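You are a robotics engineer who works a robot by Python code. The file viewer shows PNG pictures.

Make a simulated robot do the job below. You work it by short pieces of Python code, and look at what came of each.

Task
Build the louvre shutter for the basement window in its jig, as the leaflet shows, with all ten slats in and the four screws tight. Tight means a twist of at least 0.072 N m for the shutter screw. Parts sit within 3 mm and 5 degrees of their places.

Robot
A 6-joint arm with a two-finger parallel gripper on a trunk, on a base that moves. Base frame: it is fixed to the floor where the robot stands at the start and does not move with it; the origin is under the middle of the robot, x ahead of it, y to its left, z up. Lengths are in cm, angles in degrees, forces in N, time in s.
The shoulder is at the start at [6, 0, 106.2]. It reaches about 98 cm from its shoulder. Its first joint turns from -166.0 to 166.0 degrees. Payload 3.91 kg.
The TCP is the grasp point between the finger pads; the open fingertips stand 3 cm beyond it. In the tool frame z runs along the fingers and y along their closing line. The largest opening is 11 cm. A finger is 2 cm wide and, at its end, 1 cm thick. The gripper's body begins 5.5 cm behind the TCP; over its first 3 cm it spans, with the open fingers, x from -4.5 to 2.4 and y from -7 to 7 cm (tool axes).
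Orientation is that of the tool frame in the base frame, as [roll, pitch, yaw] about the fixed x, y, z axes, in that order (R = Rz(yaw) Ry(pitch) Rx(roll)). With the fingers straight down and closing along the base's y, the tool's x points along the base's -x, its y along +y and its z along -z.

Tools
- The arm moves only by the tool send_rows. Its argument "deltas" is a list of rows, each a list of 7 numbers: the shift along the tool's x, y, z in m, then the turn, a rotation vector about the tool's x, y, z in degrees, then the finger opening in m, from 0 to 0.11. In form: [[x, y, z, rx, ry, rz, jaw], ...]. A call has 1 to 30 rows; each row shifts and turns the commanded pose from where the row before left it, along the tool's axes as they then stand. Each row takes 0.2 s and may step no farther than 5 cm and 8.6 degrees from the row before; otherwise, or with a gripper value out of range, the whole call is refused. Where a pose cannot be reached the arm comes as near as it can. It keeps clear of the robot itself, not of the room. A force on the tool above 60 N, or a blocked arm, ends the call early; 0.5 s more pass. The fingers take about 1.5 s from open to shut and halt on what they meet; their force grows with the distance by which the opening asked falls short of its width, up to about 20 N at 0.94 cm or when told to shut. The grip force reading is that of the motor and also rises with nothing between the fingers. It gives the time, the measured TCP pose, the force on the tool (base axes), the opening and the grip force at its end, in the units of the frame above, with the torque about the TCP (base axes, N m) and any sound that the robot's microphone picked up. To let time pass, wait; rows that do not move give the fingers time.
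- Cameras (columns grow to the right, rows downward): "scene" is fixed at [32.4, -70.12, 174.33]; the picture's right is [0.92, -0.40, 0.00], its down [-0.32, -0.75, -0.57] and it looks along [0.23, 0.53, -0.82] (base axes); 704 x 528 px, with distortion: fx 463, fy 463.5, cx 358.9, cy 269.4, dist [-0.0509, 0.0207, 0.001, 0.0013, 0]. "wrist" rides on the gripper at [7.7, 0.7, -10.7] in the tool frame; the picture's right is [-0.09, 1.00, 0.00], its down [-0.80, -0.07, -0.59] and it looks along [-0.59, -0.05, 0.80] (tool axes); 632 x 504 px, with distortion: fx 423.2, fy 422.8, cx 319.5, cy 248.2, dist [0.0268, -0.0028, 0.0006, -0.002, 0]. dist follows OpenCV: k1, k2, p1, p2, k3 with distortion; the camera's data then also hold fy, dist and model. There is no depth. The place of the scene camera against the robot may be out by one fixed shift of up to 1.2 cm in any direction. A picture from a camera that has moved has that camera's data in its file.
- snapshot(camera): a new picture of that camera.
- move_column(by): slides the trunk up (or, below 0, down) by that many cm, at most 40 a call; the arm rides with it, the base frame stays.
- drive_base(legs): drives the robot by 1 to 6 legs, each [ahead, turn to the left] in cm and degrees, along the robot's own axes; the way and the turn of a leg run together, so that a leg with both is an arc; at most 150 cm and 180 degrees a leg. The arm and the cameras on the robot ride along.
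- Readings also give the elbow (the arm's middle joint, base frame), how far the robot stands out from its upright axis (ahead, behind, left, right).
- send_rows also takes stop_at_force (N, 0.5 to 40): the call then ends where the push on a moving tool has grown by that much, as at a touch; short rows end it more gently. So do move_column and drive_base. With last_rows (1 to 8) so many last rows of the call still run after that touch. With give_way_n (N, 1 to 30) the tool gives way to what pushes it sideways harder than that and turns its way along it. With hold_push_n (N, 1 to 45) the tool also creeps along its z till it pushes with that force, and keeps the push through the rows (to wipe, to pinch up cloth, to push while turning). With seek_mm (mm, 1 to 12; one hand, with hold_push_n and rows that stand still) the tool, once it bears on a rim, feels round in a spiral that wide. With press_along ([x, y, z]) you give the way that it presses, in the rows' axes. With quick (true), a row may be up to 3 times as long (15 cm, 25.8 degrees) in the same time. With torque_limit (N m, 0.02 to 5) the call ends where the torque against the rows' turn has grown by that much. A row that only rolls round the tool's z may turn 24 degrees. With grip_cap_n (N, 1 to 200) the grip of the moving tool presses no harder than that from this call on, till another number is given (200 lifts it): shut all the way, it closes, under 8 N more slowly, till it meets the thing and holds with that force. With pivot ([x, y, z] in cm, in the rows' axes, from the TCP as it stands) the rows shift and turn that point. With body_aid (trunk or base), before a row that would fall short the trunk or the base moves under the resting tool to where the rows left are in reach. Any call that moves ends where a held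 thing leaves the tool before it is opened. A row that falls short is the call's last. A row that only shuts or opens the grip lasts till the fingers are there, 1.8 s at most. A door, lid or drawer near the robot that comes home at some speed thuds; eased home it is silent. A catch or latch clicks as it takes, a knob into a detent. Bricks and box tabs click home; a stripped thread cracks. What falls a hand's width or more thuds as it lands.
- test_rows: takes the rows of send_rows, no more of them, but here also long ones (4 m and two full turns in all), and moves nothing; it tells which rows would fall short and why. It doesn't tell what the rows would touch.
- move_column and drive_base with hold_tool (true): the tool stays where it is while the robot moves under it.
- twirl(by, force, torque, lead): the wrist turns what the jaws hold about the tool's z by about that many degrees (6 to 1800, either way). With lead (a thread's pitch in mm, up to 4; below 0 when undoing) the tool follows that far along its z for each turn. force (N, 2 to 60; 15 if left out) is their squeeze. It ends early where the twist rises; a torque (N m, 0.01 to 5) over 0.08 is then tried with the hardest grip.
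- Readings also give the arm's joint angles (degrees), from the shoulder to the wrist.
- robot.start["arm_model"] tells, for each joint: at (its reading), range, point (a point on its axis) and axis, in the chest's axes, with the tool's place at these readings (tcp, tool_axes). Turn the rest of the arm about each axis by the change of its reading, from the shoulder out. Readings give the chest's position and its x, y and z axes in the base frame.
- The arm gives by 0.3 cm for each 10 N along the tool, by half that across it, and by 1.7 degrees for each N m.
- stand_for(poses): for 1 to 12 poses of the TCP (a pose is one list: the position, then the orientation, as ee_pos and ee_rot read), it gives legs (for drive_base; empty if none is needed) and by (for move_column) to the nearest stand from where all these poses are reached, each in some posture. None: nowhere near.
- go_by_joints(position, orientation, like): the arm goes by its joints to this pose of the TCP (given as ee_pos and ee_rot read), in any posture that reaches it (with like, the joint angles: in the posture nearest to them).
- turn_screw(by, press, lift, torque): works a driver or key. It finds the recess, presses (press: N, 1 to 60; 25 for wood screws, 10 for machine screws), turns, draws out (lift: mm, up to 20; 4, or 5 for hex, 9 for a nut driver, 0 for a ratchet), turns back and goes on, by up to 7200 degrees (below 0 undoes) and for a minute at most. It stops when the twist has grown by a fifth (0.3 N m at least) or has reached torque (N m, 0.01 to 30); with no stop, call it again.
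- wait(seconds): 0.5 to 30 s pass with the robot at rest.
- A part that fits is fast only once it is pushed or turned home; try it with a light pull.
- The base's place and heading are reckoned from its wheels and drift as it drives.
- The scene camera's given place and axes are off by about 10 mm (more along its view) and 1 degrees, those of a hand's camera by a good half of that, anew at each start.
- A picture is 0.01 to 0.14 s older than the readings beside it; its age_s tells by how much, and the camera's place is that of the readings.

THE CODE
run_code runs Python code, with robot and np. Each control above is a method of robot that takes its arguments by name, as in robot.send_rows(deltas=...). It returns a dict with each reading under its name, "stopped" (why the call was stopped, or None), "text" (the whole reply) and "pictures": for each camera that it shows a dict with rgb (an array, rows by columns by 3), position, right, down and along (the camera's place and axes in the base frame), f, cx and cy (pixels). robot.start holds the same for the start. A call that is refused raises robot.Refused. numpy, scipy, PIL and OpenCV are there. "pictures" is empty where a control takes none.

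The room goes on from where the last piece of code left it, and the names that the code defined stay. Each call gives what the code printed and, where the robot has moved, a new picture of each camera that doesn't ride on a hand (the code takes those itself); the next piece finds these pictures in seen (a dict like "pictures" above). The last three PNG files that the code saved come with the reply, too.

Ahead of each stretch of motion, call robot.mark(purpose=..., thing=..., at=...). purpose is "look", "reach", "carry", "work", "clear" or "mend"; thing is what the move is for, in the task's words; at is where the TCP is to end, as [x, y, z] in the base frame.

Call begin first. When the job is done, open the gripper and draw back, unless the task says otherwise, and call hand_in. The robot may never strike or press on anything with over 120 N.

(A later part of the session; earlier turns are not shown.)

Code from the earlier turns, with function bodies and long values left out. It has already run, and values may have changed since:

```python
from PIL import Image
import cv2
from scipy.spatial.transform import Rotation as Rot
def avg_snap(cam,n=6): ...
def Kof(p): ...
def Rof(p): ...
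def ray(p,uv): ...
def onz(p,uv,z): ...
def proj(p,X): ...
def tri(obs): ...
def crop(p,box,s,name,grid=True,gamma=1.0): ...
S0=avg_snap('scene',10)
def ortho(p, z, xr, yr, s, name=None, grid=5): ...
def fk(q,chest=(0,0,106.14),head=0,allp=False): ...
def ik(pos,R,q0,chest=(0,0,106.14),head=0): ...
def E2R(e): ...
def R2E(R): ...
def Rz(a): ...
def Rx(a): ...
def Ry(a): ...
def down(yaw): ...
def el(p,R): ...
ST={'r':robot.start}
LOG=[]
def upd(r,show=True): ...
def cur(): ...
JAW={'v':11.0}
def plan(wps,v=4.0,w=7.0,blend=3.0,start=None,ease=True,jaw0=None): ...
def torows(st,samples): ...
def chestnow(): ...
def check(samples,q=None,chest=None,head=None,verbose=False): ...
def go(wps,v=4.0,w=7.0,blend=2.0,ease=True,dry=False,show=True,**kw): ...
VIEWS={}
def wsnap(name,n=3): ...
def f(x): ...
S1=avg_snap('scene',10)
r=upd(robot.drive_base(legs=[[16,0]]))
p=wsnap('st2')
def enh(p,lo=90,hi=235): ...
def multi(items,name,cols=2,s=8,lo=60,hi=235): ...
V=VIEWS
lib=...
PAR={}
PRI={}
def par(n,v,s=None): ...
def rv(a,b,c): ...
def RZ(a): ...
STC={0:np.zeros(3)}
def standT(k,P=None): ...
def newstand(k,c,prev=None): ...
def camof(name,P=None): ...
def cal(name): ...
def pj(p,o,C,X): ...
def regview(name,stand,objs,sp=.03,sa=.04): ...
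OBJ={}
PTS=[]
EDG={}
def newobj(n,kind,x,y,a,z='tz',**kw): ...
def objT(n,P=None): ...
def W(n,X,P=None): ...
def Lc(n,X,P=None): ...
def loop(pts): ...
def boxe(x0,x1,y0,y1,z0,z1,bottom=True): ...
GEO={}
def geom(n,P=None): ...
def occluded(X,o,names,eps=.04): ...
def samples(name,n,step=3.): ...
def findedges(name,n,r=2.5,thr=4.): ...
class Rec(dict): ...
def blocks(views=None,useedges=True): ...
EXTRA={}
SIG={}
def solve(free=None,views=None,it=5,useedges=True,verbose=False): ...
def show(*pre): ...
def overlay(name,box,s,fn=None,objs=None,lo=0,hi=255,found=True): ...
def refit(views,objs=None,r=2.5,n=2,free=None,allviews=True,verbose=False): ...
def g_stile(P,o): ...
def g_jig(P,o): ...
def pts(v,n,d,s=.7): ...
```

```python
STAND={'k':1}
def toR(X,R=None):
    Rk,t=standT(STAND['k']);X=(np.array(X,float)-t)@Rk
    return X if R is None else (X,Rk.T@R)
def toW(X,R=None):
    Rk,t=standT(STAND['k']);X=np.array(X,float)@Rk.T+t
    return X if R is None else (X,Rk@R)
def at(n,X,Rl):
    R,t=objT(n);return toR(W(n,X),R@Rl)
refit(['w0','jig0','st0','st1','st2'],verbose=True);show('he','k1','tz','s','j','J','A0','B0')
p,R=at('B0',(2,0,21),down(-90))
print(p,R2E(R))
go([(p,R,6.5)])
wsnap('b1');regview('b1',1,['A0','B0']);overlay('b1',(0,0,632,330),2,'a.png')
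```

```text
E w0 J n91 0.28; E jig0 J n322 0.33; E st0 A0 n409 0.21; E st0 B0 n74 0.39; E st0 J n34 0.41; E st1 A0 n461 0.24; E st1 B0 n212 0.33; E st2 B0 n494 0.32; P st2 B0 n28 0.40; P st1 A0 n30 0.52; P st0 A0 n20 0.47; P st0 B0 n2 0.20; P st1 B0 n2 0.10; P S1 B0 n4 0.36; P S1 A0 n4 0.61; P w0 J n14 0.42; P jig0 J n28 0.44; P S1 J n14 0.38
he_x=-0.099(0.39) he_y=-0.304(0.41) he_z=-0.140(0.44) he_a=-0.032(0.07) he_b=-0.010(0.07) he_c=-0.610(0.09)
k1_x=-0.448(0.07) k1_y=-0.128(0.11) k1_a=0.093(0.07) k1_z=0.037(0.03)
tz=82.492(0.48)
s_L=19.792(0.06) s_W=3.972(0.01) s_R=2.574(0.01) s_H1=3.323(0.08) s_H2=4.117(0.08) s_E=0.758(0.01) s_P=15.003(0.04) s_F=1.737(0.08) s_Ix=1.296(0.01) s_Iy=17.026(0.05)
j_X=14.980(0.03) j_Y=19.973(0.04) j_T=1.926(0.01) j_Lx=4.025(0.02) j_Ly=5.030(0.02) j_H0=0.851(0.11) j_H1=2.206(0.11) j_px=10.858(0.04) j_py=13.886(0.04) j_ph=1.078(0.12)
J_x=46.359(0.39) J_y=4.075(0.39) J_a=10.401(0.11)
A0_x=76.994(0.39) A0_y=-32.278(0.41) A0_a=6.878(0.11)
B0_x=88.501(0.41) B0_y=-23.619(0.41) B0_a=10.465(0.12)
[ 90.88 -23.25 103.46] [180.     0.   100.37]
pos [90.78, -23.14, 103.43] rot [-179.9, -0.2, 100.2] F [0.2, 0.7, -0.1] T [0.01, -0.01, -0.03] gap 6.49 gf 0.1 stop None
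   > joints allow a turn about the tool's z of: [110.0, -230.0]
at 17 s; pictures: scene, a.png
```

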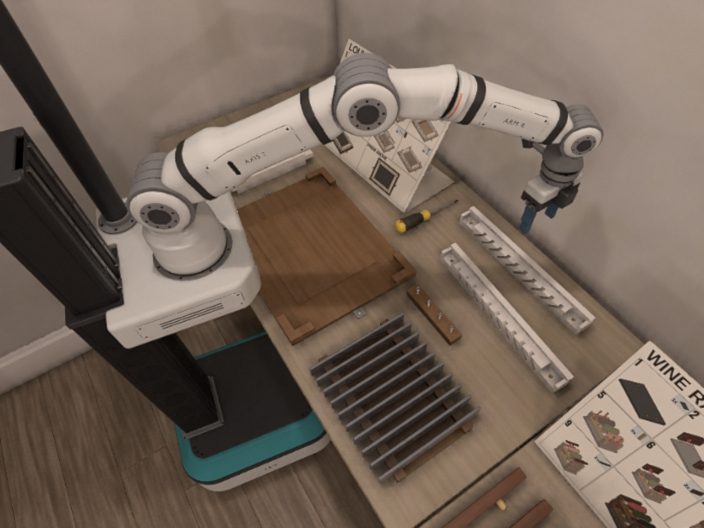

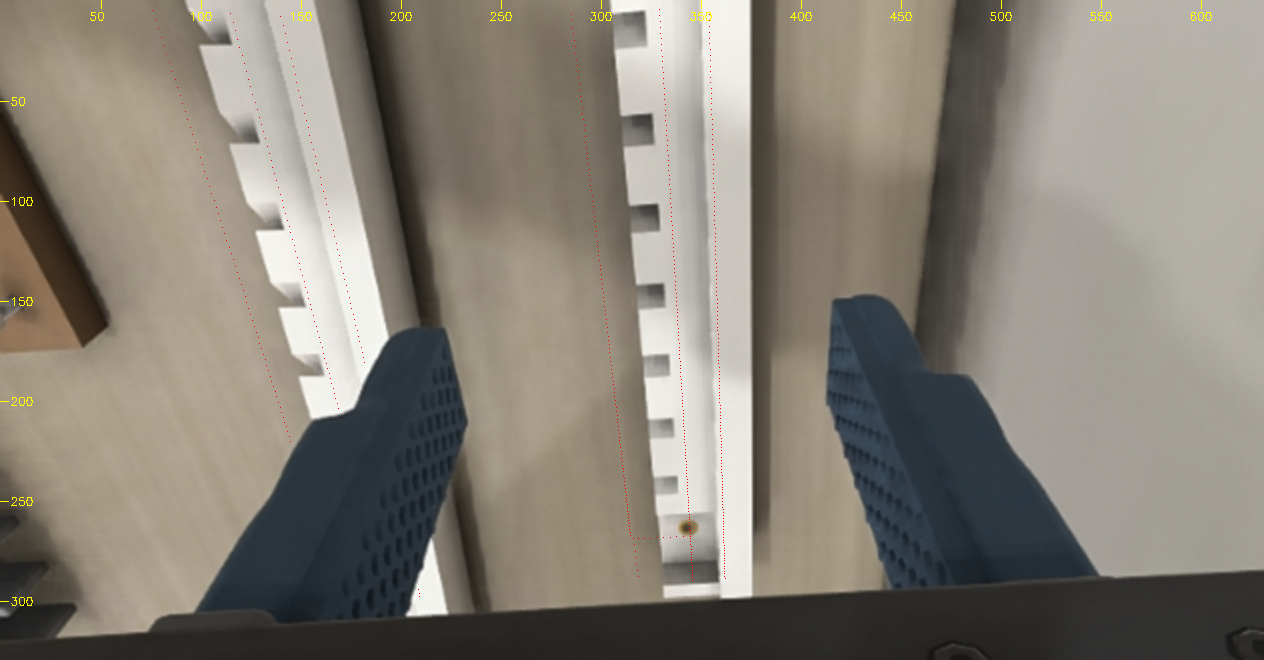

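```python
def bp(v,uv,n,z):
    return Lc(n,onz(cal(v),uv,objT(n)[1][2]+z))
print(bp('st2',[(482.7,54.2),(495.5,52.5),(482.5,66.7),(493.3,65.5),(190.3,87.5),(200.3,86.5),(192.5,99.3),(203,98.3)],'B0',PAR['s_H1']))
def blob(v,uv,r=9,kind='brass'):
    g=VIEWS[v]['rgb'].astype(float);u0,v0=int(round(uv[0])),int(round(uv[1]))
    c=g[v0-r:v0+r+1,u0-r:u0+r+1][...,2] if kind=='brass' else g[v0-r:v0+r+1,u0-r:u0+r+1].mean(2)
    ring=np.r_[c[0],c[-1],c[:,0],c[:,-1]];bg=np.median(ring);lo=np.percentile(c,8 if kind=='brass' else 2)
    w=np.clip(((bg-c)/(bg-lo)-.25)*2,0,1);yy,xx=np.mgrid[-r:r+1,-r:r+1]
    return (u0+(w*xx).sum()/w.sum(),v0+(w*yy).sum()/w.sum())
print(blob('b1',(343,263),7),blob('st2',(165,100)),blob('st2',(547,57)),blob('st1',(75,126)),blob('st1',(435,112)),blob('st0',(14,173)),blob('st0',(463,157),8))
multi([(V['b1'],(290,0,390,110)),(V['b1'],(300,200,400,310))],'a.png',s=7,lo=90,hi=255)
```

```text
[[ -0.    10.96   3.32]
 [ -0.01  11.98   3.32]
 [  0.98  11.06   3.32]
 [  0.99  11.94   3.32]
 [  0.02 -13.86   3.32]
 [  0.02 -12.98   3.32]
 [  1.02 -13.96   3.32]
 [  1.02 -13.02   3.32]]
(np.float64(343.730874815342), np.float64(263.350476372749)) (np.float64(164.84120795996742), np.float64(100.77557314092866)) (np.float64(547.330620520289), np.float64(57.814386475913075)) (np.float64(75.19320338105916), np.float64(126.81938933931343)) (np.float64(435.55804819095096), np.float64(112.50011330160888)) (np.float64(13.849471177238854), np.float64(173.72401341903762)) (np.float64(463.35910046049986), np.float64(157.0919211338132))
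at 17 s; pictures: a.png
```

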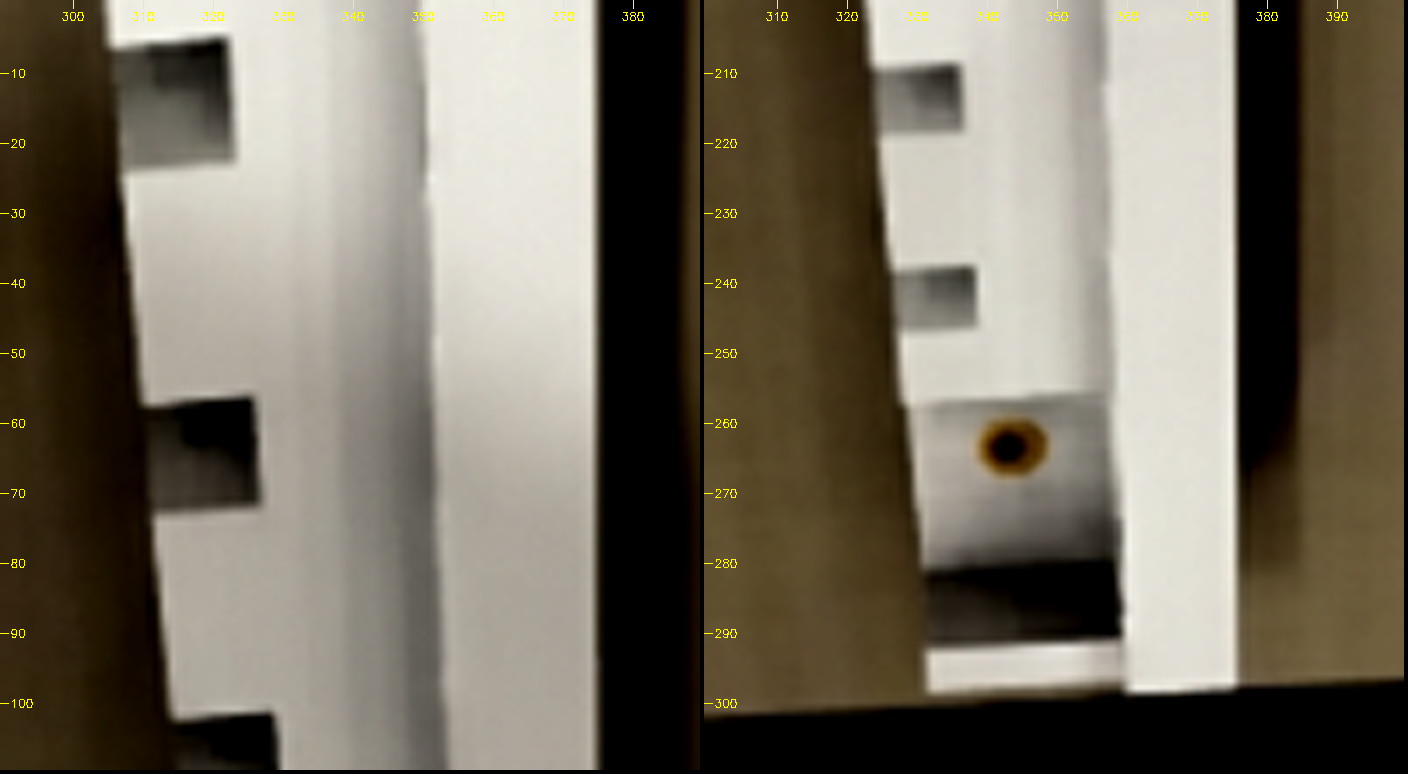

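```python
for n,v in dict(y0=11.48,p=2.77,w=.93,d=1.0).items(): par('q_'+n,v,.3)
par('q_t',45,10)
PTS[:]=[t for t in PTS if not (t[2].startswith('(s_Ix') and t[0]!='S1')]
for v,n,l in [('st2','B0',[(-1,(165,100)),(1,(547,57))]),('st1','A0',[(-1,(75,126)),(1,(435,112))]),('st0','A0',[(-1,(14,173)),(1,(463,157))]),('b1','B0',[(-1,(343,263))])]:
    for s,uv in l: pts(v,n,{'(s_Ix,%d*s_Iy,s_F)'%s:blob(v,uv,8 if v!='b1' else 7)},.25)
pts('b1','B0',{'(q_d,q_y0-3*q_p+q_w/2,s_H1)':(322.2,4.8),'(0,q_y0-3*q_p-q_w/2,s_H1)':(307.2,24),'(q_d,q_y0-4*q_p+q_w/2,s_H1)':(325.8,56.2),'(0,-s_L,s_H1)':(331.5,298.5),'(0,-s_P,s_H1)':(328,257.5),'(q_d,q_y0-9*q_p+q_w/2,s_H1)':(338.2,237.5)})
solve(it=5)
ALL=['w0','jig0','st0','st1','st2','b1']
refit(ALL,n=3,verbose=True);show('he','k1','tz','s','q','j','J','A0','B0');show(*ALL)
overlay('b1',(0,0,632,330),2,'a.png');overlay('st0',(0,110,520,310),3,'b.png')
def fingers(name,gap):
    p=VIEWS[name];C=Rof(p).T;o=np.array(p['position'])
    o2=o+C@np.array([PAR['he_x'],PAR['he_y'],PAR['he_z']]);C2=C@rv(PAR['he_a'],PAR['he_b'],PAR['he_c'])
    t,R=p['tcp'];return pj(p,o2,C2,np.array([t+R@np.array(x) for x in [(1,gap/2,3),(-1,gap/2,3),(1,-gap/2,3),(-1,-gap/2,3)]]))
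print(fingers('jig0',11),fingers('st1',6.5))
```

```text
E w0 J n91 0.30; E jig0 J n325 0.46; E st0 A0 n562 0.79; E st0 B0 n189 0.43; E st0 J n41 0.44; E st1 A0 n527 0.35; E st1 B0 n299 0.40; E st2 B0 n539 0.24; E b1 A0 n211 0.30; E b1 B0 n466 0.29; P st2 B0 n28 0.36; P st1 A0 n30 0.59; P st0 A0 n20 0.51; P st0 B0 n2 0.20; P st1 B0 n2 0.17; P S1 B0 n4 0.30; P S1 A0 n4 0.56; P w0 J n14 0.47; P jig0 J n28 0.42; P S1 J n14 0.42; P b1 B0 n14 0.29
he_x=-0.020(0.04) he_y=0.557(0.28) he_z=0.488(0.37) he_a=-0.175(0.04) he_b=0.041(0.04) he_c=-0.542(0.05)
k1_x=-0.335(0.07) k1_y=0.040(0.07) k1_a=0.017(0.05) k1_z=0.041(0.03)
tz=82.447(0.47)
s_L=19.826(0.05) s_W=3.971(0.01) s_R=2.570(0.01) s_H1=3.353(0.07) s_H2=4.142(0.07) s_E=0.763(0.01) s_P=15.025(0.04) s_F=1.745(0.08) s_Ix=1.324(0.01) s_Iy=17.070(0.04)
q_y0=11.504(0.03) q_p=2.774(0.01) q_w=0.897(0.00) q_d=0.985(0.00) q_t=45.615(0.16)
j_X=15.017(0.02) j_Y=20.032(0.02) j_T=1.930(0.01) j_Lx=4.026(0.02) j_Ly=5.040(0.01) j_H0=0.821(0.10) j_H1=2.176(0.10) j_px=10.890(0.04) j_py=13.928(0.04) j_ph=1.052(0.12)
J_x=47.561(0.05) J_y=4.239(0.05) J_a=10.346(0.06)
A0_x=78.191(0.05) A0_y=-32.053(0.05) A0_a=6.806(0.06)
B0_x=89.760(0.06) B0_y=-23.341(0.05) B0_a=10.395(0.07)
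w0_x=-0.031(0.03) w0_y=0.022(0.03) w0_z=-0.015(0.03) w0_a=0.019(0.04) w0_b=0.044(0.04) w0_c=0.015(0.03)
jig0_x=0.008(0.03) jig0_y=-0.046(0.03) jig0_z=0.010(0.03) jig0_a=-0.094(0.03) jig0_b=-0.010(0.03) jig0_c=-0.003(0.03)
st0_x=0.086(0.02) st0_y=-0.013(0.02) st0_z=-0.058(0.02) st0_a=0.059(0.03) st0_b=-0.065(0.03) st0_c=0.002(0.03)
st1_x=-0.063(0.02) st1_y=0.037(0.02) st1_z=0.048(0.02) st1_a=0.016(0.03) st1_b=0.052(0.03) st1_c=-0.013(0.03)
st2_x=-0.001(0.03) st2_y=0.006(0.03) st2_z=0.013(0.02) st2_a=-0.023(0.03) st2_b=-0.000(0.04) st2_c=0.034(0.03)
b1_x=-0.000(0.03) b1_y=-0.006(0.03) b1_z=0.001(0.02) b1_a=-0.024(0.04) b1_b=-0.029(0.04) b1_c=-0.032(0.03)
[[482.12 142.06]
 [473.85 194.22]
 [161.77 165.22]
 [177.95 213.9 ]] [[417.25 144.24]
 [413.95 195.67]
 [228.59 157.47]
 [239.64 206.89]]
at 17 s; pictures: a.png, b.png
```

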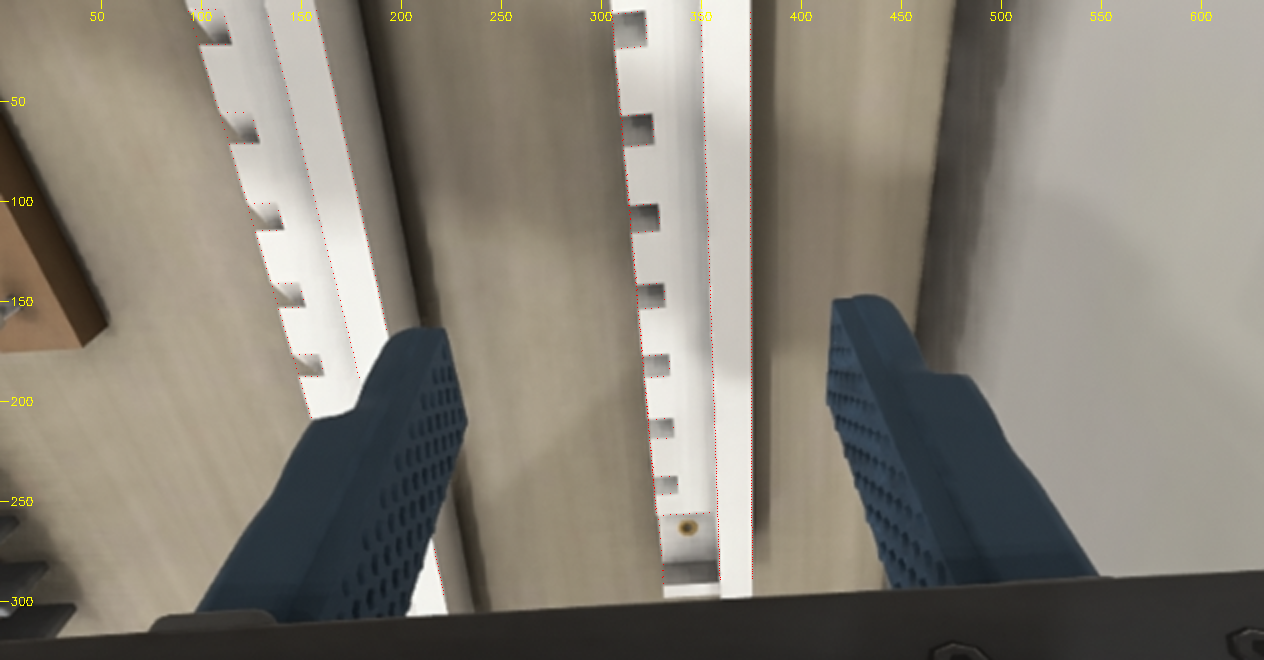

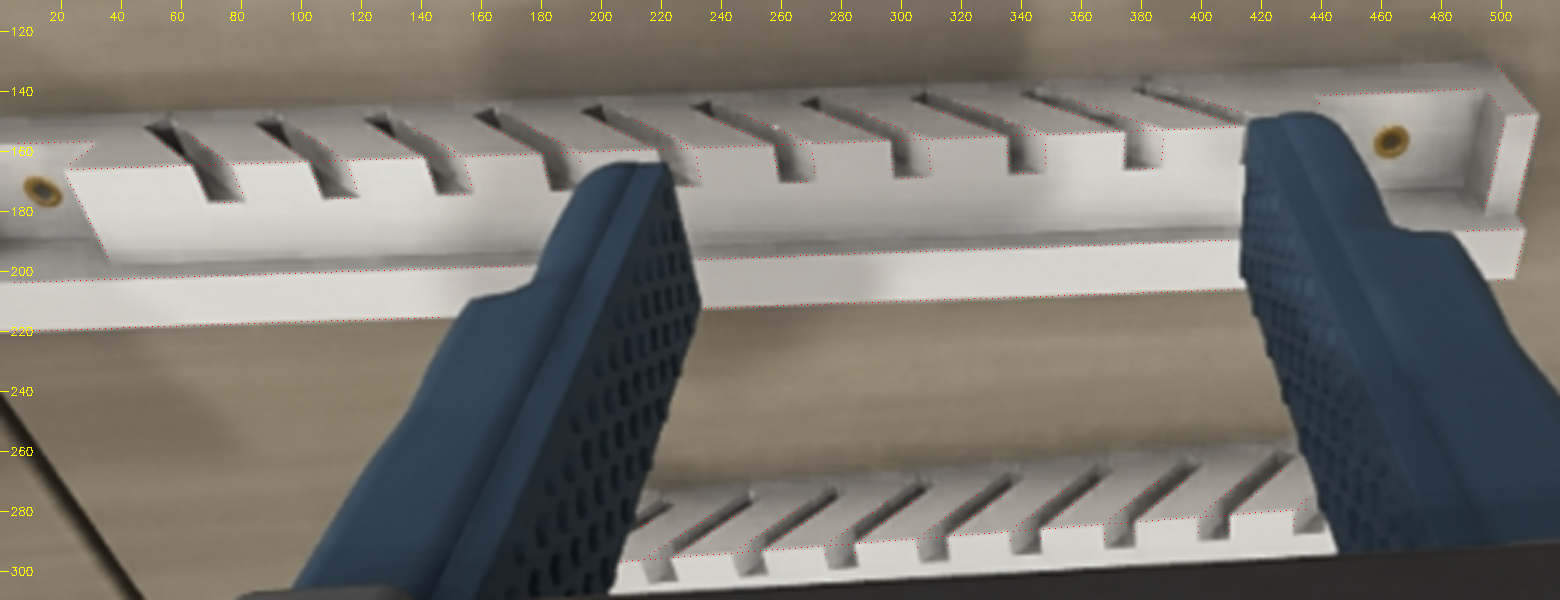

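```python
np.set_printoptions(precision=3)
def heavg():
    T=[];Q=[]
    for k,p in VIEWS.items():
        if p.get('scene'): continue
        t,R=p['tcp'];T.append(R.T@(p['position']-t));Q.append(R.T@Rof(p).T)
    return np.array(T),Rot.from_matrix(np.array(Q))
T,Q=heavg();print(T,T.mean(0),T.std(0));Qm=Q.mean();print(np.degrees((Qm.inv()*Q).as_rotvec()))
for r in LOG:
    h=np.degrees(np.arctan2(r['chest axes'][0][1],r['chest axes'][0][0]))
    a,b=fk(r['joint angles'],r['chest position'],h)
    v=[k for k,p in VIEWS.items() if not p.get('scene') and np.allclose(p['tcp'][0],r['ee_pos'])][0];p=VIEWS[v]
    Rc=Rof(p).T@Qm.as_matrix().T;c=p['position']-Rc@T.mean(0)
    print(v,'ee-cam',r['ee_pos']-c,'fk-cam',a-c,'rot ee-cam',np.degrees(Rot.from_matrix(E2R(r['ee_rot'])@Rc.T).as_rotvec()),'fk-cam',np.degrees(Rot.from_matrix(b@Rc.T).as_rotvec()))
for sp,sa in [(.1,.1),(.01,.01)]:
    for v in ALL:
        for n in 'xyz': PRI[v+'_'+n]=(0,sp)
        for n in 'abc': PRI[v+'_'+n]=(0,sa)
    solve(it=4,verbose=True);show('he','k1','tz','s','q','j','J','A0','B0');show(*ALL)
```

```text
[[  7.77    0.679 -10.899]
 [  7.787   0.643 -10.679]
 [  7.706   0.779 -10.772]
 [  8.016   0.643 -10.854]
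 [  7.729   0.538 -10.754]
 [  7.876   0.727 -10.704]
 [  7.705   0.68  -10.814]] [  7.798   0.67  -10.782] [0.105 0.07  0.073]
[[-0.026 -0.097  0.015]
 [ 0.064  0.043  0.086]
 [ 0.041  0.06  -0.015]
 [ 0.061 -0.029 -0.072]
 [ 0.01   0.079 -0.042]
 [-0.005 -0.022  0.126]
 [-0.145 -0.034 -0.099]]
jig0 ee-cam [-0.002  0.016  0.112] fk-cam [ 0.049 -0.012  0.055] rot ee-cam [-0.081 -0.07   0.044] fk-cam [-0.13  -0.159 -0.028]
leaf ee-cam [-0.034 -0.142 -0.041] fk-cam [-0.135  0.054 -0.004] rot ee-cam [ 0.007 -0.037 -0.064] fk-cam [-0.041 -0.011  0.057]
st0 ee-cam [ 0.223  0.068 -0.063] fk-cam [ 0.111  0.037 -0.101] rot ee-cam [ 0.07  -0.056 -0.04 ] fk-cam [ 0.115 -0.091  0.035]
st1 ee-cam [-0.085  0.101  0.03 ] fk-cam [-0.097  0.159  0.081] rot ee-cam [-0.038 -0.013 -0.08 ] fk-cam [ 0.044  0.045 -0.005]
st2 ee-cam [ 0.084 -0.04   0.078] fk-cam [-0.111 -0.003  0.005] rot ee-cam [-0.057  0.001  0.115] fk-cam [-0.031  0.109  0.051]
b1 ee-cam [-0.02   0.119 -0.052] fk-cam [-0.121  0.105 -0.062] rot ee-cam [ 0.152 -0.072 -0.061] fk-cam [ 0.011 -0.116 -0.004]
E w0 J n91 0.24; E jig0 J n325 0.46; E st0 A0 n562 0.79; E st0 B0 n189 0.43; E st0 J n41 0.43; E st1 A0 n527 0.35; E st1 B0 n299 0.40; E st2 B0 n539 0.24; E b1 A0 n211 0.30; E b1 B0 n466 0.28; P st2 B0 n28 0.32; P st1 A0 n30 0.57; P st0 A0 n20 0.50; P st0 B0 n2 0.16; P st1 B0 n2 0.16; P S1 B0 n4 0.17; P S1 A0 n4 0.34; P w0 J n14 0.32; P jig0 J n28 0.41; P S1 J n14 0.35; P b1 B0 n14 0.29
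he_x=-0.032(0.11) he_y=0.509(0.29) he_z=0.433(0.38) he_a=-0.185(0.06) he_b=0.008(0.09) he_c=-0.489(0.12)
k1_x=-0.220(0.16) k1_y=0.026(0.17) k1_a=0.010(0.10) k1_z=0.015(0.04)
tz=82.311(0.49)
s_L=19.947(0.08) s_W=3.995(0.02) s_R=2.585(0.01) s_H1=3.297(0.08) s_H2=4.091(0.08) s_E=0.767(0.01) s_P=15.116(0.06) s_F=1.683(0.08) s_Ix=1.331(0.01) s_Iy=17.171(0.07)
q_y0=11.574(0.05) q_p=2.791(0.01) q_w=0.902(0.01) q_d=0.991(0.01) q_t=45.660(0.16)
j_X=15.030(0.04) j_Y=20.030(0.05) j_T=1.928(0.01) j_Lx=4.037(0.02) j_Ly=5.033(0.02) j_H0=1.020(0.12) j_H1=2.374(0.12) j_px=10.895(0.04) j_py=13.931(0.05) j_ph=1.240(0.13)
J_x=47.500(0.14) J_y=4.179(0.13) J_a=10.320(0.14)
A0_x=78.206(0.13) A0_y=-32.119(0.13) A0_a=6.731(0.16)
B0_x=89.857(0.15) B0_y=-23.369(0.14) B0_a=10.328(0.16)
w0_x=-0.048(0.09) w0_y=0.042(0.09) w0_z=-0.086(0.08) w0_a=0.021(0.09) w0_b=0.028(0.09) w0_c=0.004(0.07)
jig0_x=0.014(0.08) jig0_y=-0.066(0.08) jig0_z=0.056(0.08) jig0_a=-0.114(0.07) jig0_b=-0.012(0.07) jig0_c=0.026(0.08)
st0_x=0.093(0.07) st0_y=-0.037(0.07) st0_z=-0.102(0.06) st0_a=0.086(0.05) st0_b=-0.068(0.06) st0_c=0.008(0.07)
st1_x=-0.055(0.07) st1_y=0.053(0.07) st1_z=0.071(0.06) st1_a=-0.006(0.05) st1_b=0.057(0.07) st1_c=-0.031(0.07)
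st2_x=0.004(0.10) st2_y=0.027(0.10) st2_z=0.067(0.06) st2_a=-0.053(0.06) st2_b=0.022(0.09) st2_c=0.036(0.07)
b1_x=-0.010(0.10) b1_y=-0.026(0.10) b1_z=-0.008(0.06) b1_a=-0.034(0.08) b1_b=-0.064(0.07) b1_c=-0.032(0.07)
E w0 J n91 0.39; E jig0 J n325 0.55; E st0 A0 n562 0.81; E st0 B0 n189 0.46; E st0 J n41 0.59; E st1 A0 n527 0.38; E st1 B0 n299 0.41; E st2 B0 n539 0.26; E b1 A0 n211 0.34; E b1 B0 n466 0.34; P st2 B0 n28 0.40; P st1 A0 n30 0.62; P st0 A0 n20 0.74; P st0 B0 n2 0.26; P st1 B0 n2 0.23; P S1 B0 n4 0.37; P S1 A0 n4 0.64; P w0 J n14 0.82; P jig0 J n28 0.52; P S1 J n14 0.45; P b1 B0 n14 0.52
he_x=-0.030(0.02) he_y=0.603(0.28) he_z=0.596(0.37) he_a=-0.061(0.03) he_b=0.075(0.02) he_c=-0.580(0.02)
k1_x=-0.403(0.03) k1_y=0.013(0.03) k1_a=0.021(0.02) k1_z=0.036(0.01)
tz=82.429(0.47)
s_L=19.754(0.03) s_W=3.954(0.01) s_R=2.559(0.01) s_H1=3.408(0.07) s_H2=4.195(0.07) s_E=0.761(0.01) s_P=14.969(0.02) s_F=1.794(0.07) s_Ix=1.319(0.01) s_Iy=17.015(0.02)
q_y0=11.461(0.02) q_p=2.764(0.00) q_w=0.894(0.00) q_d=0.979(0.00) q_t=45.457(0.16)
j_X=14.994(0.01) j_Y=20.084(0.01) j_T=1.933(0.01) j_Lx=3.986(0.02) j_Ly=5.064(0.01) j_H0=0.642(0.08) j_H1=2.002(0.08) j_px=10.899(0.04) j_py=13.970(0.04) j_ph=0.874(0.10)
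J_x=47.615(0.02) J_y=4.341(0.02) J_a=10.367(0.03)
A0_x=78.180(0.02) A0_y=-32.053(0.02) A0_a=6.880(0.03)
B0_x=89.687(0.03) B0_y=-23.365(0.02) B0_a=10.437(0.03)
w0_x=-0.013(0.01) w0_y=0.013(0.01) w0_z=-0.000(0.01) w0_a=0.009(0.01) w0_b=0.009(0.01) w0_c=0.008(0.01)
jig0_x=-0.002(0.01) jig0_y=-0.020(0.01) jig0_z=-0.003(0.01) jig0_a=-0.023(0.01) jig0_b=0.001(0.01) jig0_c=-0.004(0.01)
st0_x=0.075(0.01) st0_y=-0.006(0.01) st0_z=-0.014(0.01) st0_a=0.008(0.01) st0_b=-0.037(0.01) st0_c=-0.005(0.01)
st1_x=-0.060(0.01) st1_y=0.013(0.01) st1_z=0.015(0.01) st1_a=0.007(0.01) st1_b=0.034(0.01) st1_c=0.001(0.01)
st2_x=-0.000(0.01) st2_y=0.002(0.01) st2_z=-0.003(0.01) st2_a=-0.005(0.01) st2_b=-0.000(0.01) st2_c=0.012(0.01)
b1_x=-0.000(0.01) b1_y=-0.002(0.01) b1_z=0.005(0.01) b1_a=-0.007(0.01) b1_b=-0.005(0.01) b1_c=-0.012(0.01)
at 17 s; pictures: none, as the robot has not moved
```

```python
HE0=np.array([7.745,.67,-10.745]);HER0=Qm.as_matrix()
def fused(r,cam):
    h=np.degrees(np.arctan2(r['chest axes'][0][1],r['chest axes'][0][0]))
    Cx=np.array(r['chest axes'],float).T
    a,b=fk(r['joint angles'],(0,0,0),0);a=Cx@a+r['chest position'];b=Cx@b
    Rc=Rof(cam).T@HER0.T
    Rm=Rot.from_matrix(np.array([E2R(r['ee_rot']),Rc,b])).mean(weights=[1,1,.4]).as_matrix()
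    c=cam['position']-Rm@HE0
    return (np.array(r['ee_pos'])+c+.4*a)/2.4,Rm
def setcam(p,t,R):
    p['raw']={k:p[k] for k in('position','right','down','along')};p['tcp']=(t,R)
    p['position']=t+R@HE0;p['right'],p['down'],p['along']=(R@HER0).T
for r in [robot.start]+LOG:
    v=[k for k,p in VIEWS.items() if not p.get('scene') and np.allclose(p['tcp'][0],r['ee_pos'])][0];p=VIEWS[v]
    setcam(p,*fused(r,p))
for v in ALL:
    for n in 'xyz': PRI[v+'_'+n]=(0,.045)
    for n in 'abc': PRI[v+'_'+n]=(0,.04)
def cur():
    r=ST['r']
    if ST.get('fr') is not r:
        ST['cam']=robot.snapshot(camera='wrist')['pictures']['wrist'];ST['fp']=fused(r,ST['cam']);ST['fr']=r
    return ST['fp'][0].copy(),ST['fp'][1].copy()
def wsnap(name,objs=None,n=3):
    p=avg_snap('wrist',n);setcam(p,*cur());p['gap']=ST['r']['finger_gap'];VIEWS[name]=p
    if objs is not None: regview(name,STAND['k'],objs,.045,.04)
    return p
def rel(n,Rl=None):
    t,R=toW(*cur());Ro,to=objT(n);x=Lc(n,t)
    if Rl is None: return x
    return x,np.degrees(Rot.from_matrix(Ro.T@R@Rl.T).as_rotvec())
PRI['s_L']=(20,.05);PRI['q_t']=(45,.3)
refit(ALL,n=2);show('he','k1','tz','s','q','j','J','A0','B0');show(*ALL)
print(fingers('jig0',11.2),fingers('st1',6.7))
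p,R=at('B0',(2,0,4.0),down(-90))
robot.mark(purpose='reach',thing='far stile',at=[float(x) for x in p])
go([(p+[0,0,6],R,6.5),(p,R,6.5,2.5)])
print(rel('B0',down(-90)))
wsnap('b2',['B0','A0']);overlay('b2',(0,0,632,330),2,'a.png')
```

```text
he_x=0.045(0.05) he_y=0.505(0.28) he_z=0.452(0.37) he_a=-0.189(0.04) he_b=0.020(0.04) he_c=-0.500(0.06)
k1_x=-0.157(0.07) k1_y=0.122(0.08) k1_a=-0.017(0.05) k1_z=0.040(0.03)
tz=82.222(0.47)
s_L=19.977(0.04) s_W=4.000(0.01) s_R=2.587(0.01) s_H1=3.296(0.08) s_H2=4.091(0.08) s_E=0.769(0.01) s_P=15.137(0.03) s_F=1.674(0.08) s_Ix=1.333(0.01) s_Iy=17.199(0.03)
q_y0=11.590(0.02) q_p=2.795(0.01) q_w=0.903(0.00) q_d=0.990(0.00) q_t=45.503(0.14)
j_X=15.046(0.02) j_Y=20.050(0.03) j_T=1.929(0.01) j_Lx=4.040(0.02) j_Ly=5.036(0.02) j_H0=1.041(0.10) j_H1=2.395(0.09) j_px=10.907(0.04) j_py=13.945(0.04) j_ph=1.261(0.11)
J_x=47.556(0.07) J_y=4.331(0.07) J_a=10.324(0.07)
A0_x=78.301(0.06) A0_y=-32.003(0.06) A0_a=6.737(0.08)
B0_x=89.972(0.07) B0_y=-23.238(0.07) B0_a=10.333(0.08)
w0_x=-0.026(0.04) w0_y=0.025(0.04) w0_z=-0.017(0.04) w0_a=0.012(0.04) w0_b=0.017(0.04) w0_c=-0.006(0.03)
jig0_x=-0.005(0.04) jig0_y=-0.035(0.04) jig0_z=0.004(0.04) jig0_a=-0.037(0.03) jig0_b=0.015(0.03) jig0_c=0.015(0.03)
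st0_x=0.027(0.03) st0_y=-0.015(0.03) st0_z=-0.060(0.03) st0_a=0.024(0.03) st0_b=-0.023(0.03) st0_c=0.001(0.03)
st1_x=0.004(0.03) st1_y=0.023(0.03) st1_z=0.040(0.03) st1_a=-0.002(0.03) st1_b=0.009(0.03) st1_c=-0.008(0.03)
st2_x=0.001(0.04) st2_y=0.009(0.04) st2_z=0.017(0.03) st2_a=-0.011(0.03) st2_b=0.003(0.04) st2_c=-0.001(0.03)
b1_x=-0.002(0.04) b1_y=-0.008(0.04) b1_z=0.016(0.03) b1_a=-0.023(0.04) b1_b=-0.017(0.04) b1_c=0.001(0.03)
[[482.217 141.209]
 [473.943 193.233]
 [157.447 164.506]
 [173.906 212.995]] [[414.825 146.262]
 [411.838 197.404]
 [221.056 160.152]
 [232.762 209.195]]
pos [92.07, -23.06, 86.2] rot [179.9, 0.3, 100.3] F [0.2, 0.4, -0.3] T [0.0, 0.02, 0.04] gap 6.49 gf 0.0 stop None
   > joints allow a turn about the tool's z of: [110.0, -230.0]
(array([ 1.862, -0.104,  4.1  ]), array([-0.242, -0.164, -0.047]))
at 19 s; pictures: scene, a.png
```

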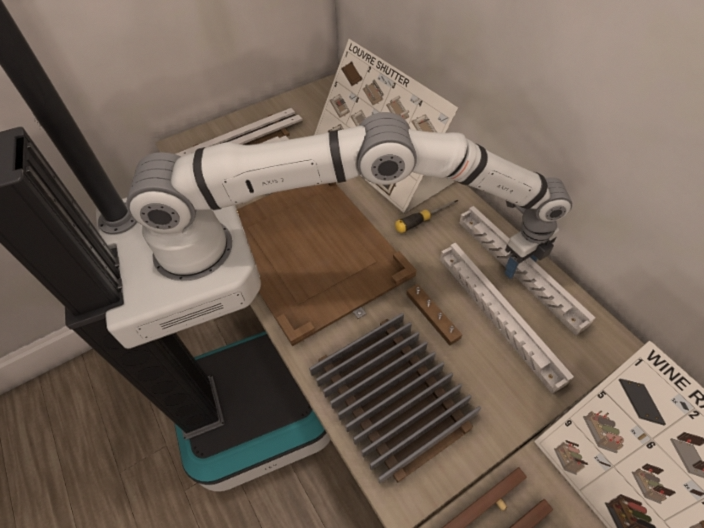

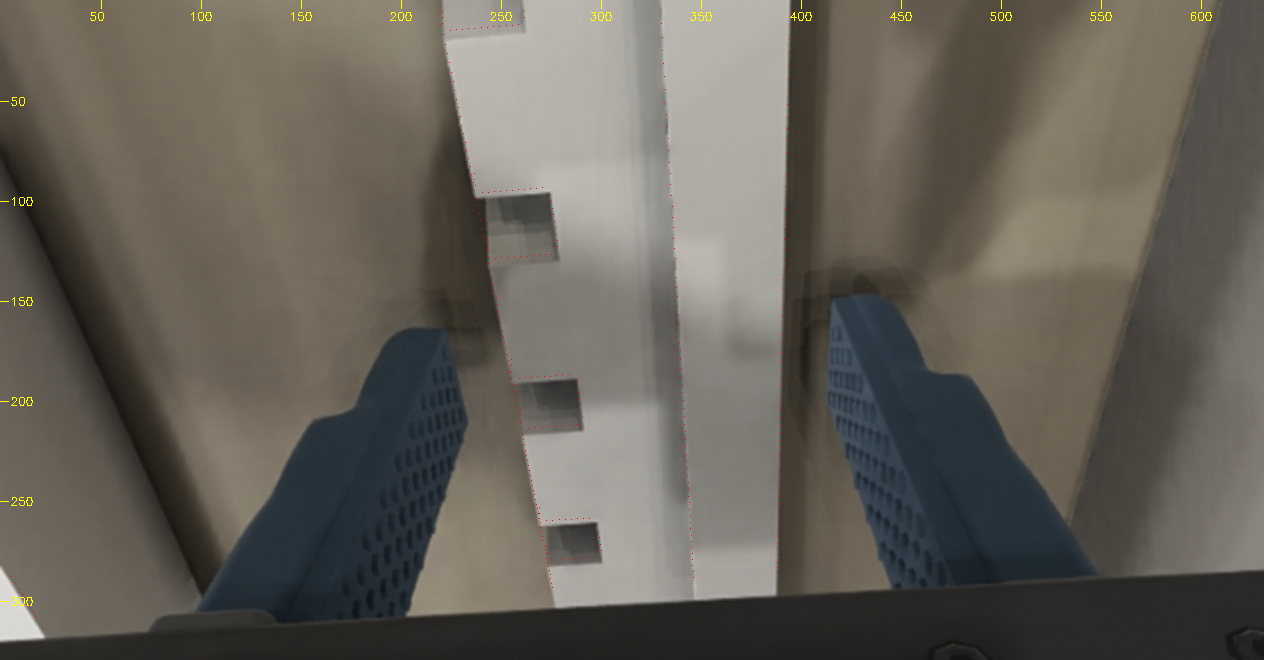

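```python
ALL.append('b2')
refit(['b2'],r=5,n=2,free=['b2'],allviews=False);refit(ALL,n=2);show('he','k1','tz','B0','b2')
def grip(j,n=1,**kw):
    JAW['v']=j;return upd(robot.send_rows(deltas=[[0,0,0,0,0,0,j/100]]*n,**kw))
grip(0)
def newfree(n,src,v):
    # copy of object src, with its own pose
    o=dict(OBJ[src]);OBJ[n]=o
    for c in 'xya': par(n+'_'+c,PAR[src+'_'+c],1)
    VIEWS[v]['objs']=[n]
wsnap('b3',['B0']);newfree('B0h','B0','b3')
refit(['b3'],r=6,n=2,free=['B0h','b3'],allviews=False);refit(['b3'],n=2,free=['B0h','b3'],allviews=False,verbose=True);show('B0','B0h','b3')
overlay('b3',(0,0,632,330),2,'a.png')
print(rel('B0h',down(-90)))
```

```text
he_x=0.016(0.05) he_y=0.522(0.28) he_z=0.433(0.37) he_a=-0.166(0.03) he_b=0.029(0.04) he_c=-0.488(0.06)
k1_x=-0.181(0.07) k1_y=0.097(0.08) k1_a=-0.002(0.04) k1_z=0.029(0.03)
tz=82.270(0.47)
B0_x=89.935(0.06) B0_y=-23.267(0.06) B0_a=10.327(0.08)
b2_x=-0.005(0.03) b2_y=0.032(0.03) b2_z=-0.024(0.03) b2_a=0.036(0.04) b2_b=-0.008(0.04) b2_c=0.023(0.03)
pos [91.94, -23.06, 86.4] rot [179.9, 0.3, 100.3] F [-0.9, 0.0, 0.1] T [0.01, -0.02, 0.05] gap 3.99 gf 19.8 stop None
   > mean force: [-0.26, -0.09, 0.56]
   > joints allow a turn about the tool's z of: [110.0, -230.0]
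E b3 B0h n221 0.44
B0_x=89.935(0.06) B0_y=-23.267(0.06) B0_a=10.327(0.08)
B0h_x=89.781(0.05) B0h_y=-23.273(0.05) B0h_a=10.358(0.05)
b3_x=0.000(0.04) b3_y=0.000(0.04) b3_z=-0.031(0.01) b3_a=0.035(0.04) b3_b=0.002(0.04) b3_c=-0.000(0.04)
(array([ 1.986, -0.096,  4.117]), array([-0.219, -0.108, -0.061]))
at 20 s; pictures: scene, a.png
```

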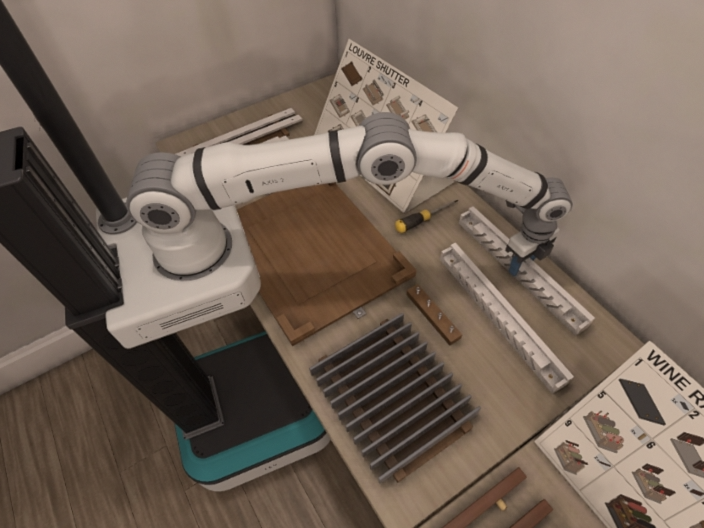

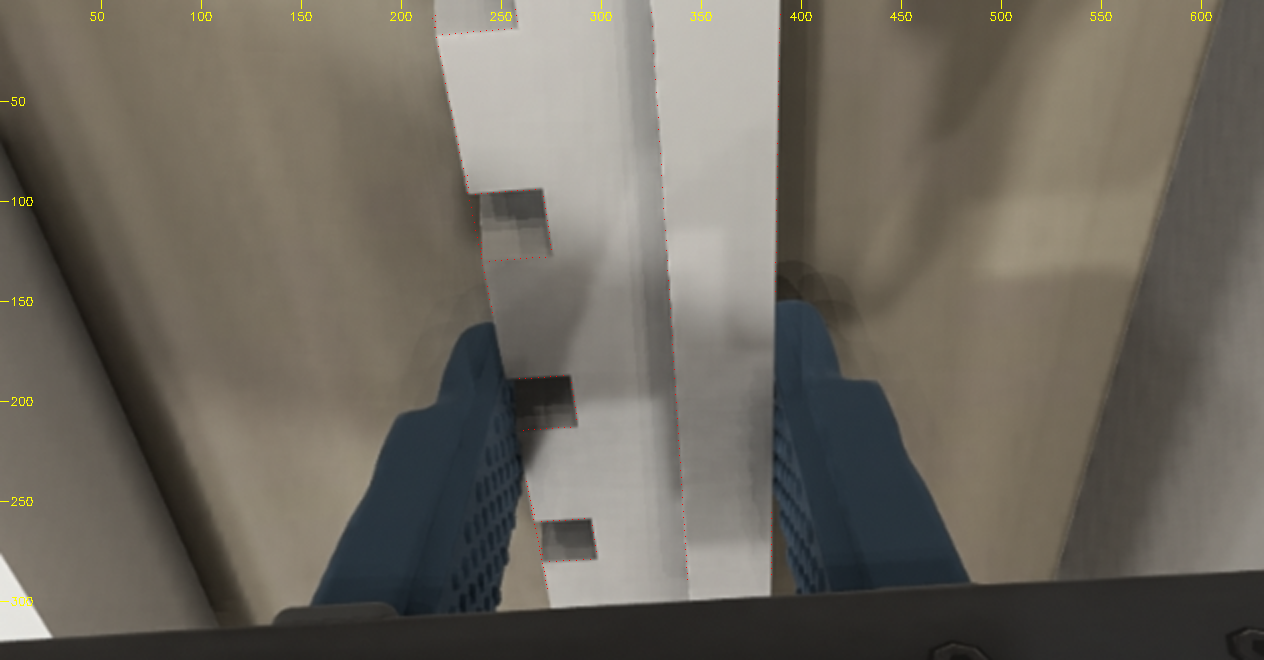

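```python
def sethold(n):
    t,R=toW(*cur());Ro,to=objT(n);ST['hold']=(Ro.T@(t-to),Ro.T@R)
def holdat(par_,X,Rl=np.eye(3),about=(0,0,0)):
    # TCP pose (robot frame) that puts the held thing's point `about` at X, turned Rl, in the frame of par_
    t,R=ST['hold'];return at(par_,np.array(X,float)+Rl@(t-np.array(about,float)),Rl@R)
def heldpose(par_,about=(0,0,0)):
    t,R=toW(*cur());th,Rh=ST['hold'];Ro=R@Rh.T;o=t+Ro@(np.array(about,float)-th);Rp,tp=objT(par_)
    return Lc(par_,o),np.degrees(Rot.from_matrix(Rp.T@Ro).as_rotvec())
def mark(purpose,thing,p): robot.mark(purpose=purpose,thing=thing,at=[round(float(x),2) for x in p])
sethold('B0h')
c=cal('S1');print(Lc('J',onz(c,[(403,212),(314,135.5)],PAR['tz'])),heldpose('J'))
H0=PAR['j_H0'];JX=PAR['j_X'];JY=PAR['j_Y']
ab=(4,-20,0)
pf,Rf=holdat('J',(JX,0,H0),about=(4,0,0));mark('carry','far stile',pf)
p0,R0=cur()
w1=holdat('J',(16,-28,8),about=(4,0,0));w2=holdat('J',(JX-.4,-6,6),Rx(1),about=(4,0,0))
w3=holdat('J',(JX-.35,-JY+.45,H0+3.5),Rx(2.2),about=ab);w4=holdat('J',(JX-.35,-JY+.45,H0+2.2),Rx(2.2),about=ab)
wps=[(p0+[0,0,7],R0,0,3),(*w1,0),(*w2,0),(*w3,0,3),(*w4,0,1.5)]
s=go(wps,dry=True)
t,R=ST['hold']
print(np.array([Lc('J',toW(P+Rr@R.T@(np.array([4,20,0])-t))) for P,Rr,j in s]))
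```

```text
[[26.729 -3.629  0.   ]
 [22.935 37.994  0.   ]] (array([ 36.605, -34.702,   0.   ]), array([ 0.   , -0.   ,  0.037]))
rows 20 ik worst 0.00 qmin [-9. 34.  0. 46. -0. 13. 56.] qmax [ 24.  75.   0. 131.   9.  61.  80.] maxstep [ 5.  6.  0. 12.  2.  6.  4.]
every row is in reach
[[ 40.592 -14.699   0.729]
 [ 40.592 -14.699   2.774]
 [ 40.264 -14.61    5.402]
 [ 38.365 -14.093   6.882]
 [ 34.931 -13.157   7.23 ]
 [ 31.229 -12.149   7.381]
 [ 27.527 -11.14    7.531]
 [ 23.824 -10.132   7.682]
 [ 20.122  -9.123   7.832]
 [ 17.18   -7.496   7.887]
 [ 15.825  -4.576   7.741]
 [ 15.555  -0.773   7.458]
 [ 15.318   3.058   7.17 ]
 [ 15.082   6.888   6.883]
 [ 14.85   10.707   6.597]
 [ 14.701  14.222   6.361]
 [ 14.67   17.312   6.195]
 [ 14.687  19.496   5.746]
 [ 14.694  20.357   5.113]
 [ 14.694  20.371   4.754]]
at 20 s; pictures: scene
```

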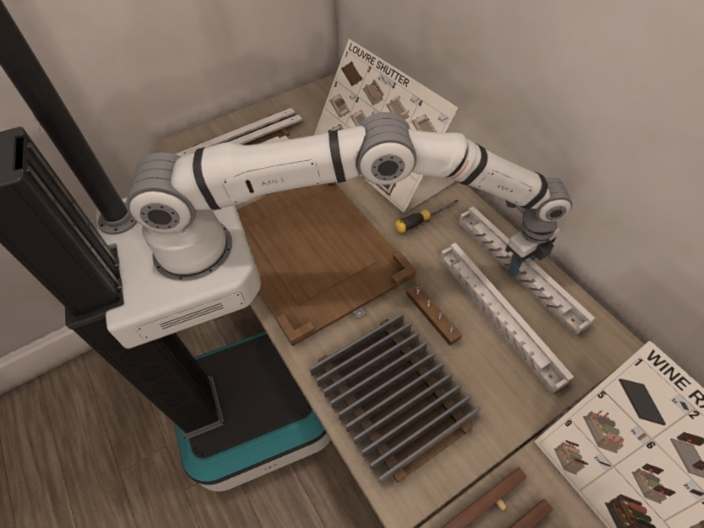

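```python
go(wps)
print(heldpose('J',ab))
wsnap('b4',['J']);overlay('b4',(0,0,632,330),2,'a.png')
d=np.abs(V['b4']['rgb'].astype(int)-V['b3']['rgb']);
crop(np.dstack([V['b4']['rgb'][...,1],V['b3']['rgb'][...,1],V['b3']['rgb'][...,1]]),(200,0,420,310),3,'b.png')
```

```text
pos [60.25, 6.64, 90.29] rot [-179.9, -1.9, 100.7] F [0.0, 0.3, -2.4] T [0.01, 0.02, 0.01] gap 3.99 gf 19.3 stop None
   > joints allow a turn about the tool's z of: [90.0, -250.0]
(array([ 14.885, -19.636,   3.195]), array([2.125, 0.168, 0.329]))
at 24 s; pictures: scene, a.png, b.png
```

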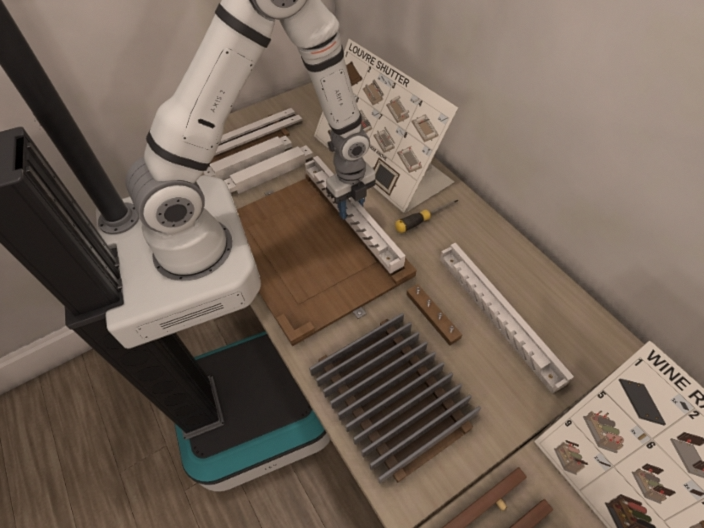

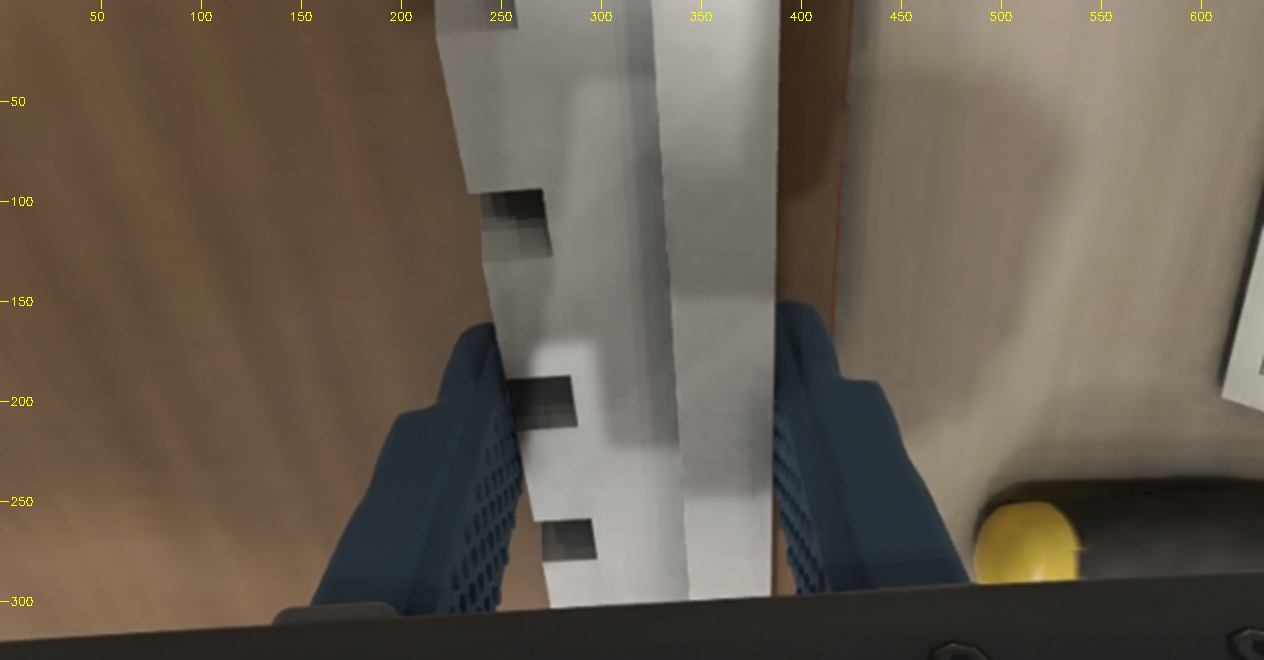

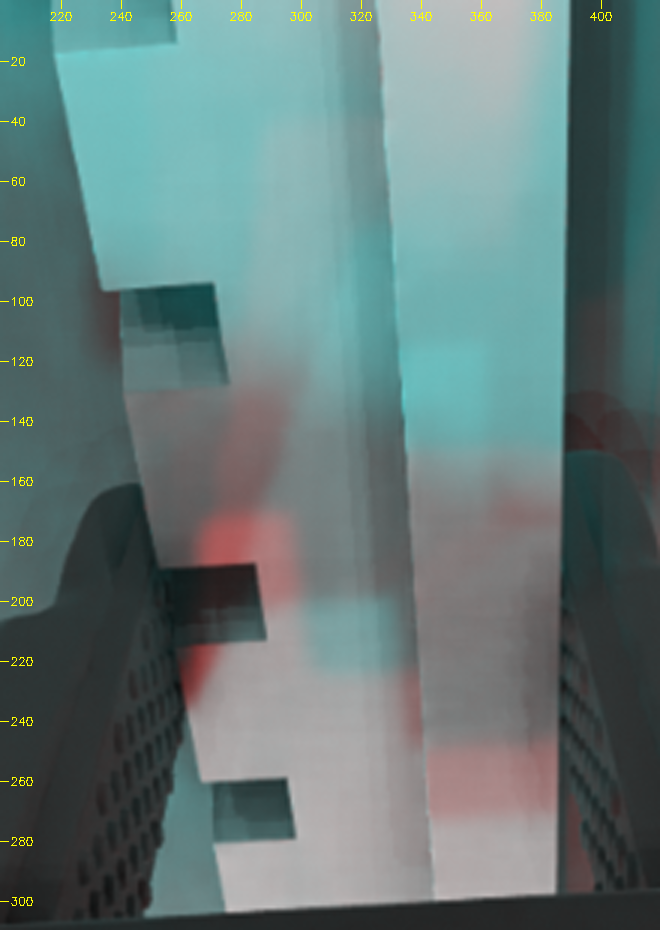

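```python
ALL.append('b4');refit(['b4'],n=2)
H0=PAR['j_H0'];JX=PAR['j_X'];JY=PAR['j_Y']
w5=holdat('J',(JX-.35,-JY+.45,H0+.6),Rx(2.2),about=ab)
go([(*w5,0,.8)],blend=1,stop_at_force=4);print(heldpose('J',ab))
if not ST['r']['stopped']:
    w6=holdat('J',(JX-.35,-JY-.25,H0+.6),Rx(2.2),about=ab)
    go([(*w6,0,.1)],ease=False,stop_at_force=2.5);print(heldpose('J',ab))
```

```text
pos [60.28, 6.67, 88.78] rot [179.8, -2.2, 100.1] F [-0.3, 0.3, -2.4] T [-0.03, 0.01, -0.01] gap 3.99 gf 20.8 stop None
   > joints allow a turn about the tool's z of: [90.0, -250.0]
(array([ 14.693, -19.614,   1.531]), array([ 2.49 , -0.097, -0.204]))
pos [60.2, 6.25, 88.65] rot [179.8, -2.4, 100.1] F [0.4, 1.1, -1.9] T [0.01, 0.0, 0.02] gap 3.99 gf 19.8 stop stopped in row 6: the force on the tool changed by as much as was asked; the commanded pose now lies on the row's line, as far along as the tool got
   > joints allow a turn about the tool's z of: [90.0, -250.0]
   > stopped in row 6: the force on the tool changed by as much as was asked; the commanded pose now lies on the row's line, as far along as the tool got
(array([ 14.58 , -19.938,   1.419]), array([ 2.55 , -0.117, -0.182]))
at 27 s; pictures: scene
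```

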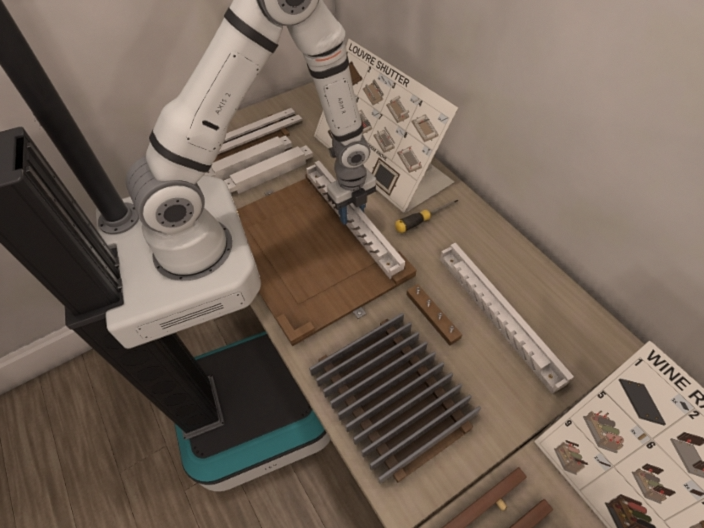

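```python
yc=heldpose('J',ab)[0][1]
w7=holdat('J',(JX-.3,yc,H0+.6),Rx(0),about=ab)
go([(*w7,0)],w=.7,blend=1);print(heldpose('J',ab),heldpose('J',(4,20,0)))
```

```text
pos [60.31, 6.38, 88.08] rot [179.8, 0.6, 100.3] F [-0.6, 1.9, -2.3] T [-0.09, 0.0, 0.0] gap 3.99 gf 19.9 stop None
   > joints allow a turn about the tool's z of: [80.0, -260.0]
(array([ 14.751, -20.025,   1.825]), array([-0.303, -0.191, -0.014])) (array([14.762, 19.974,  1.613]), array([-0.303, -0.191, -0.014]))
at 28 s; pictures: scene
```

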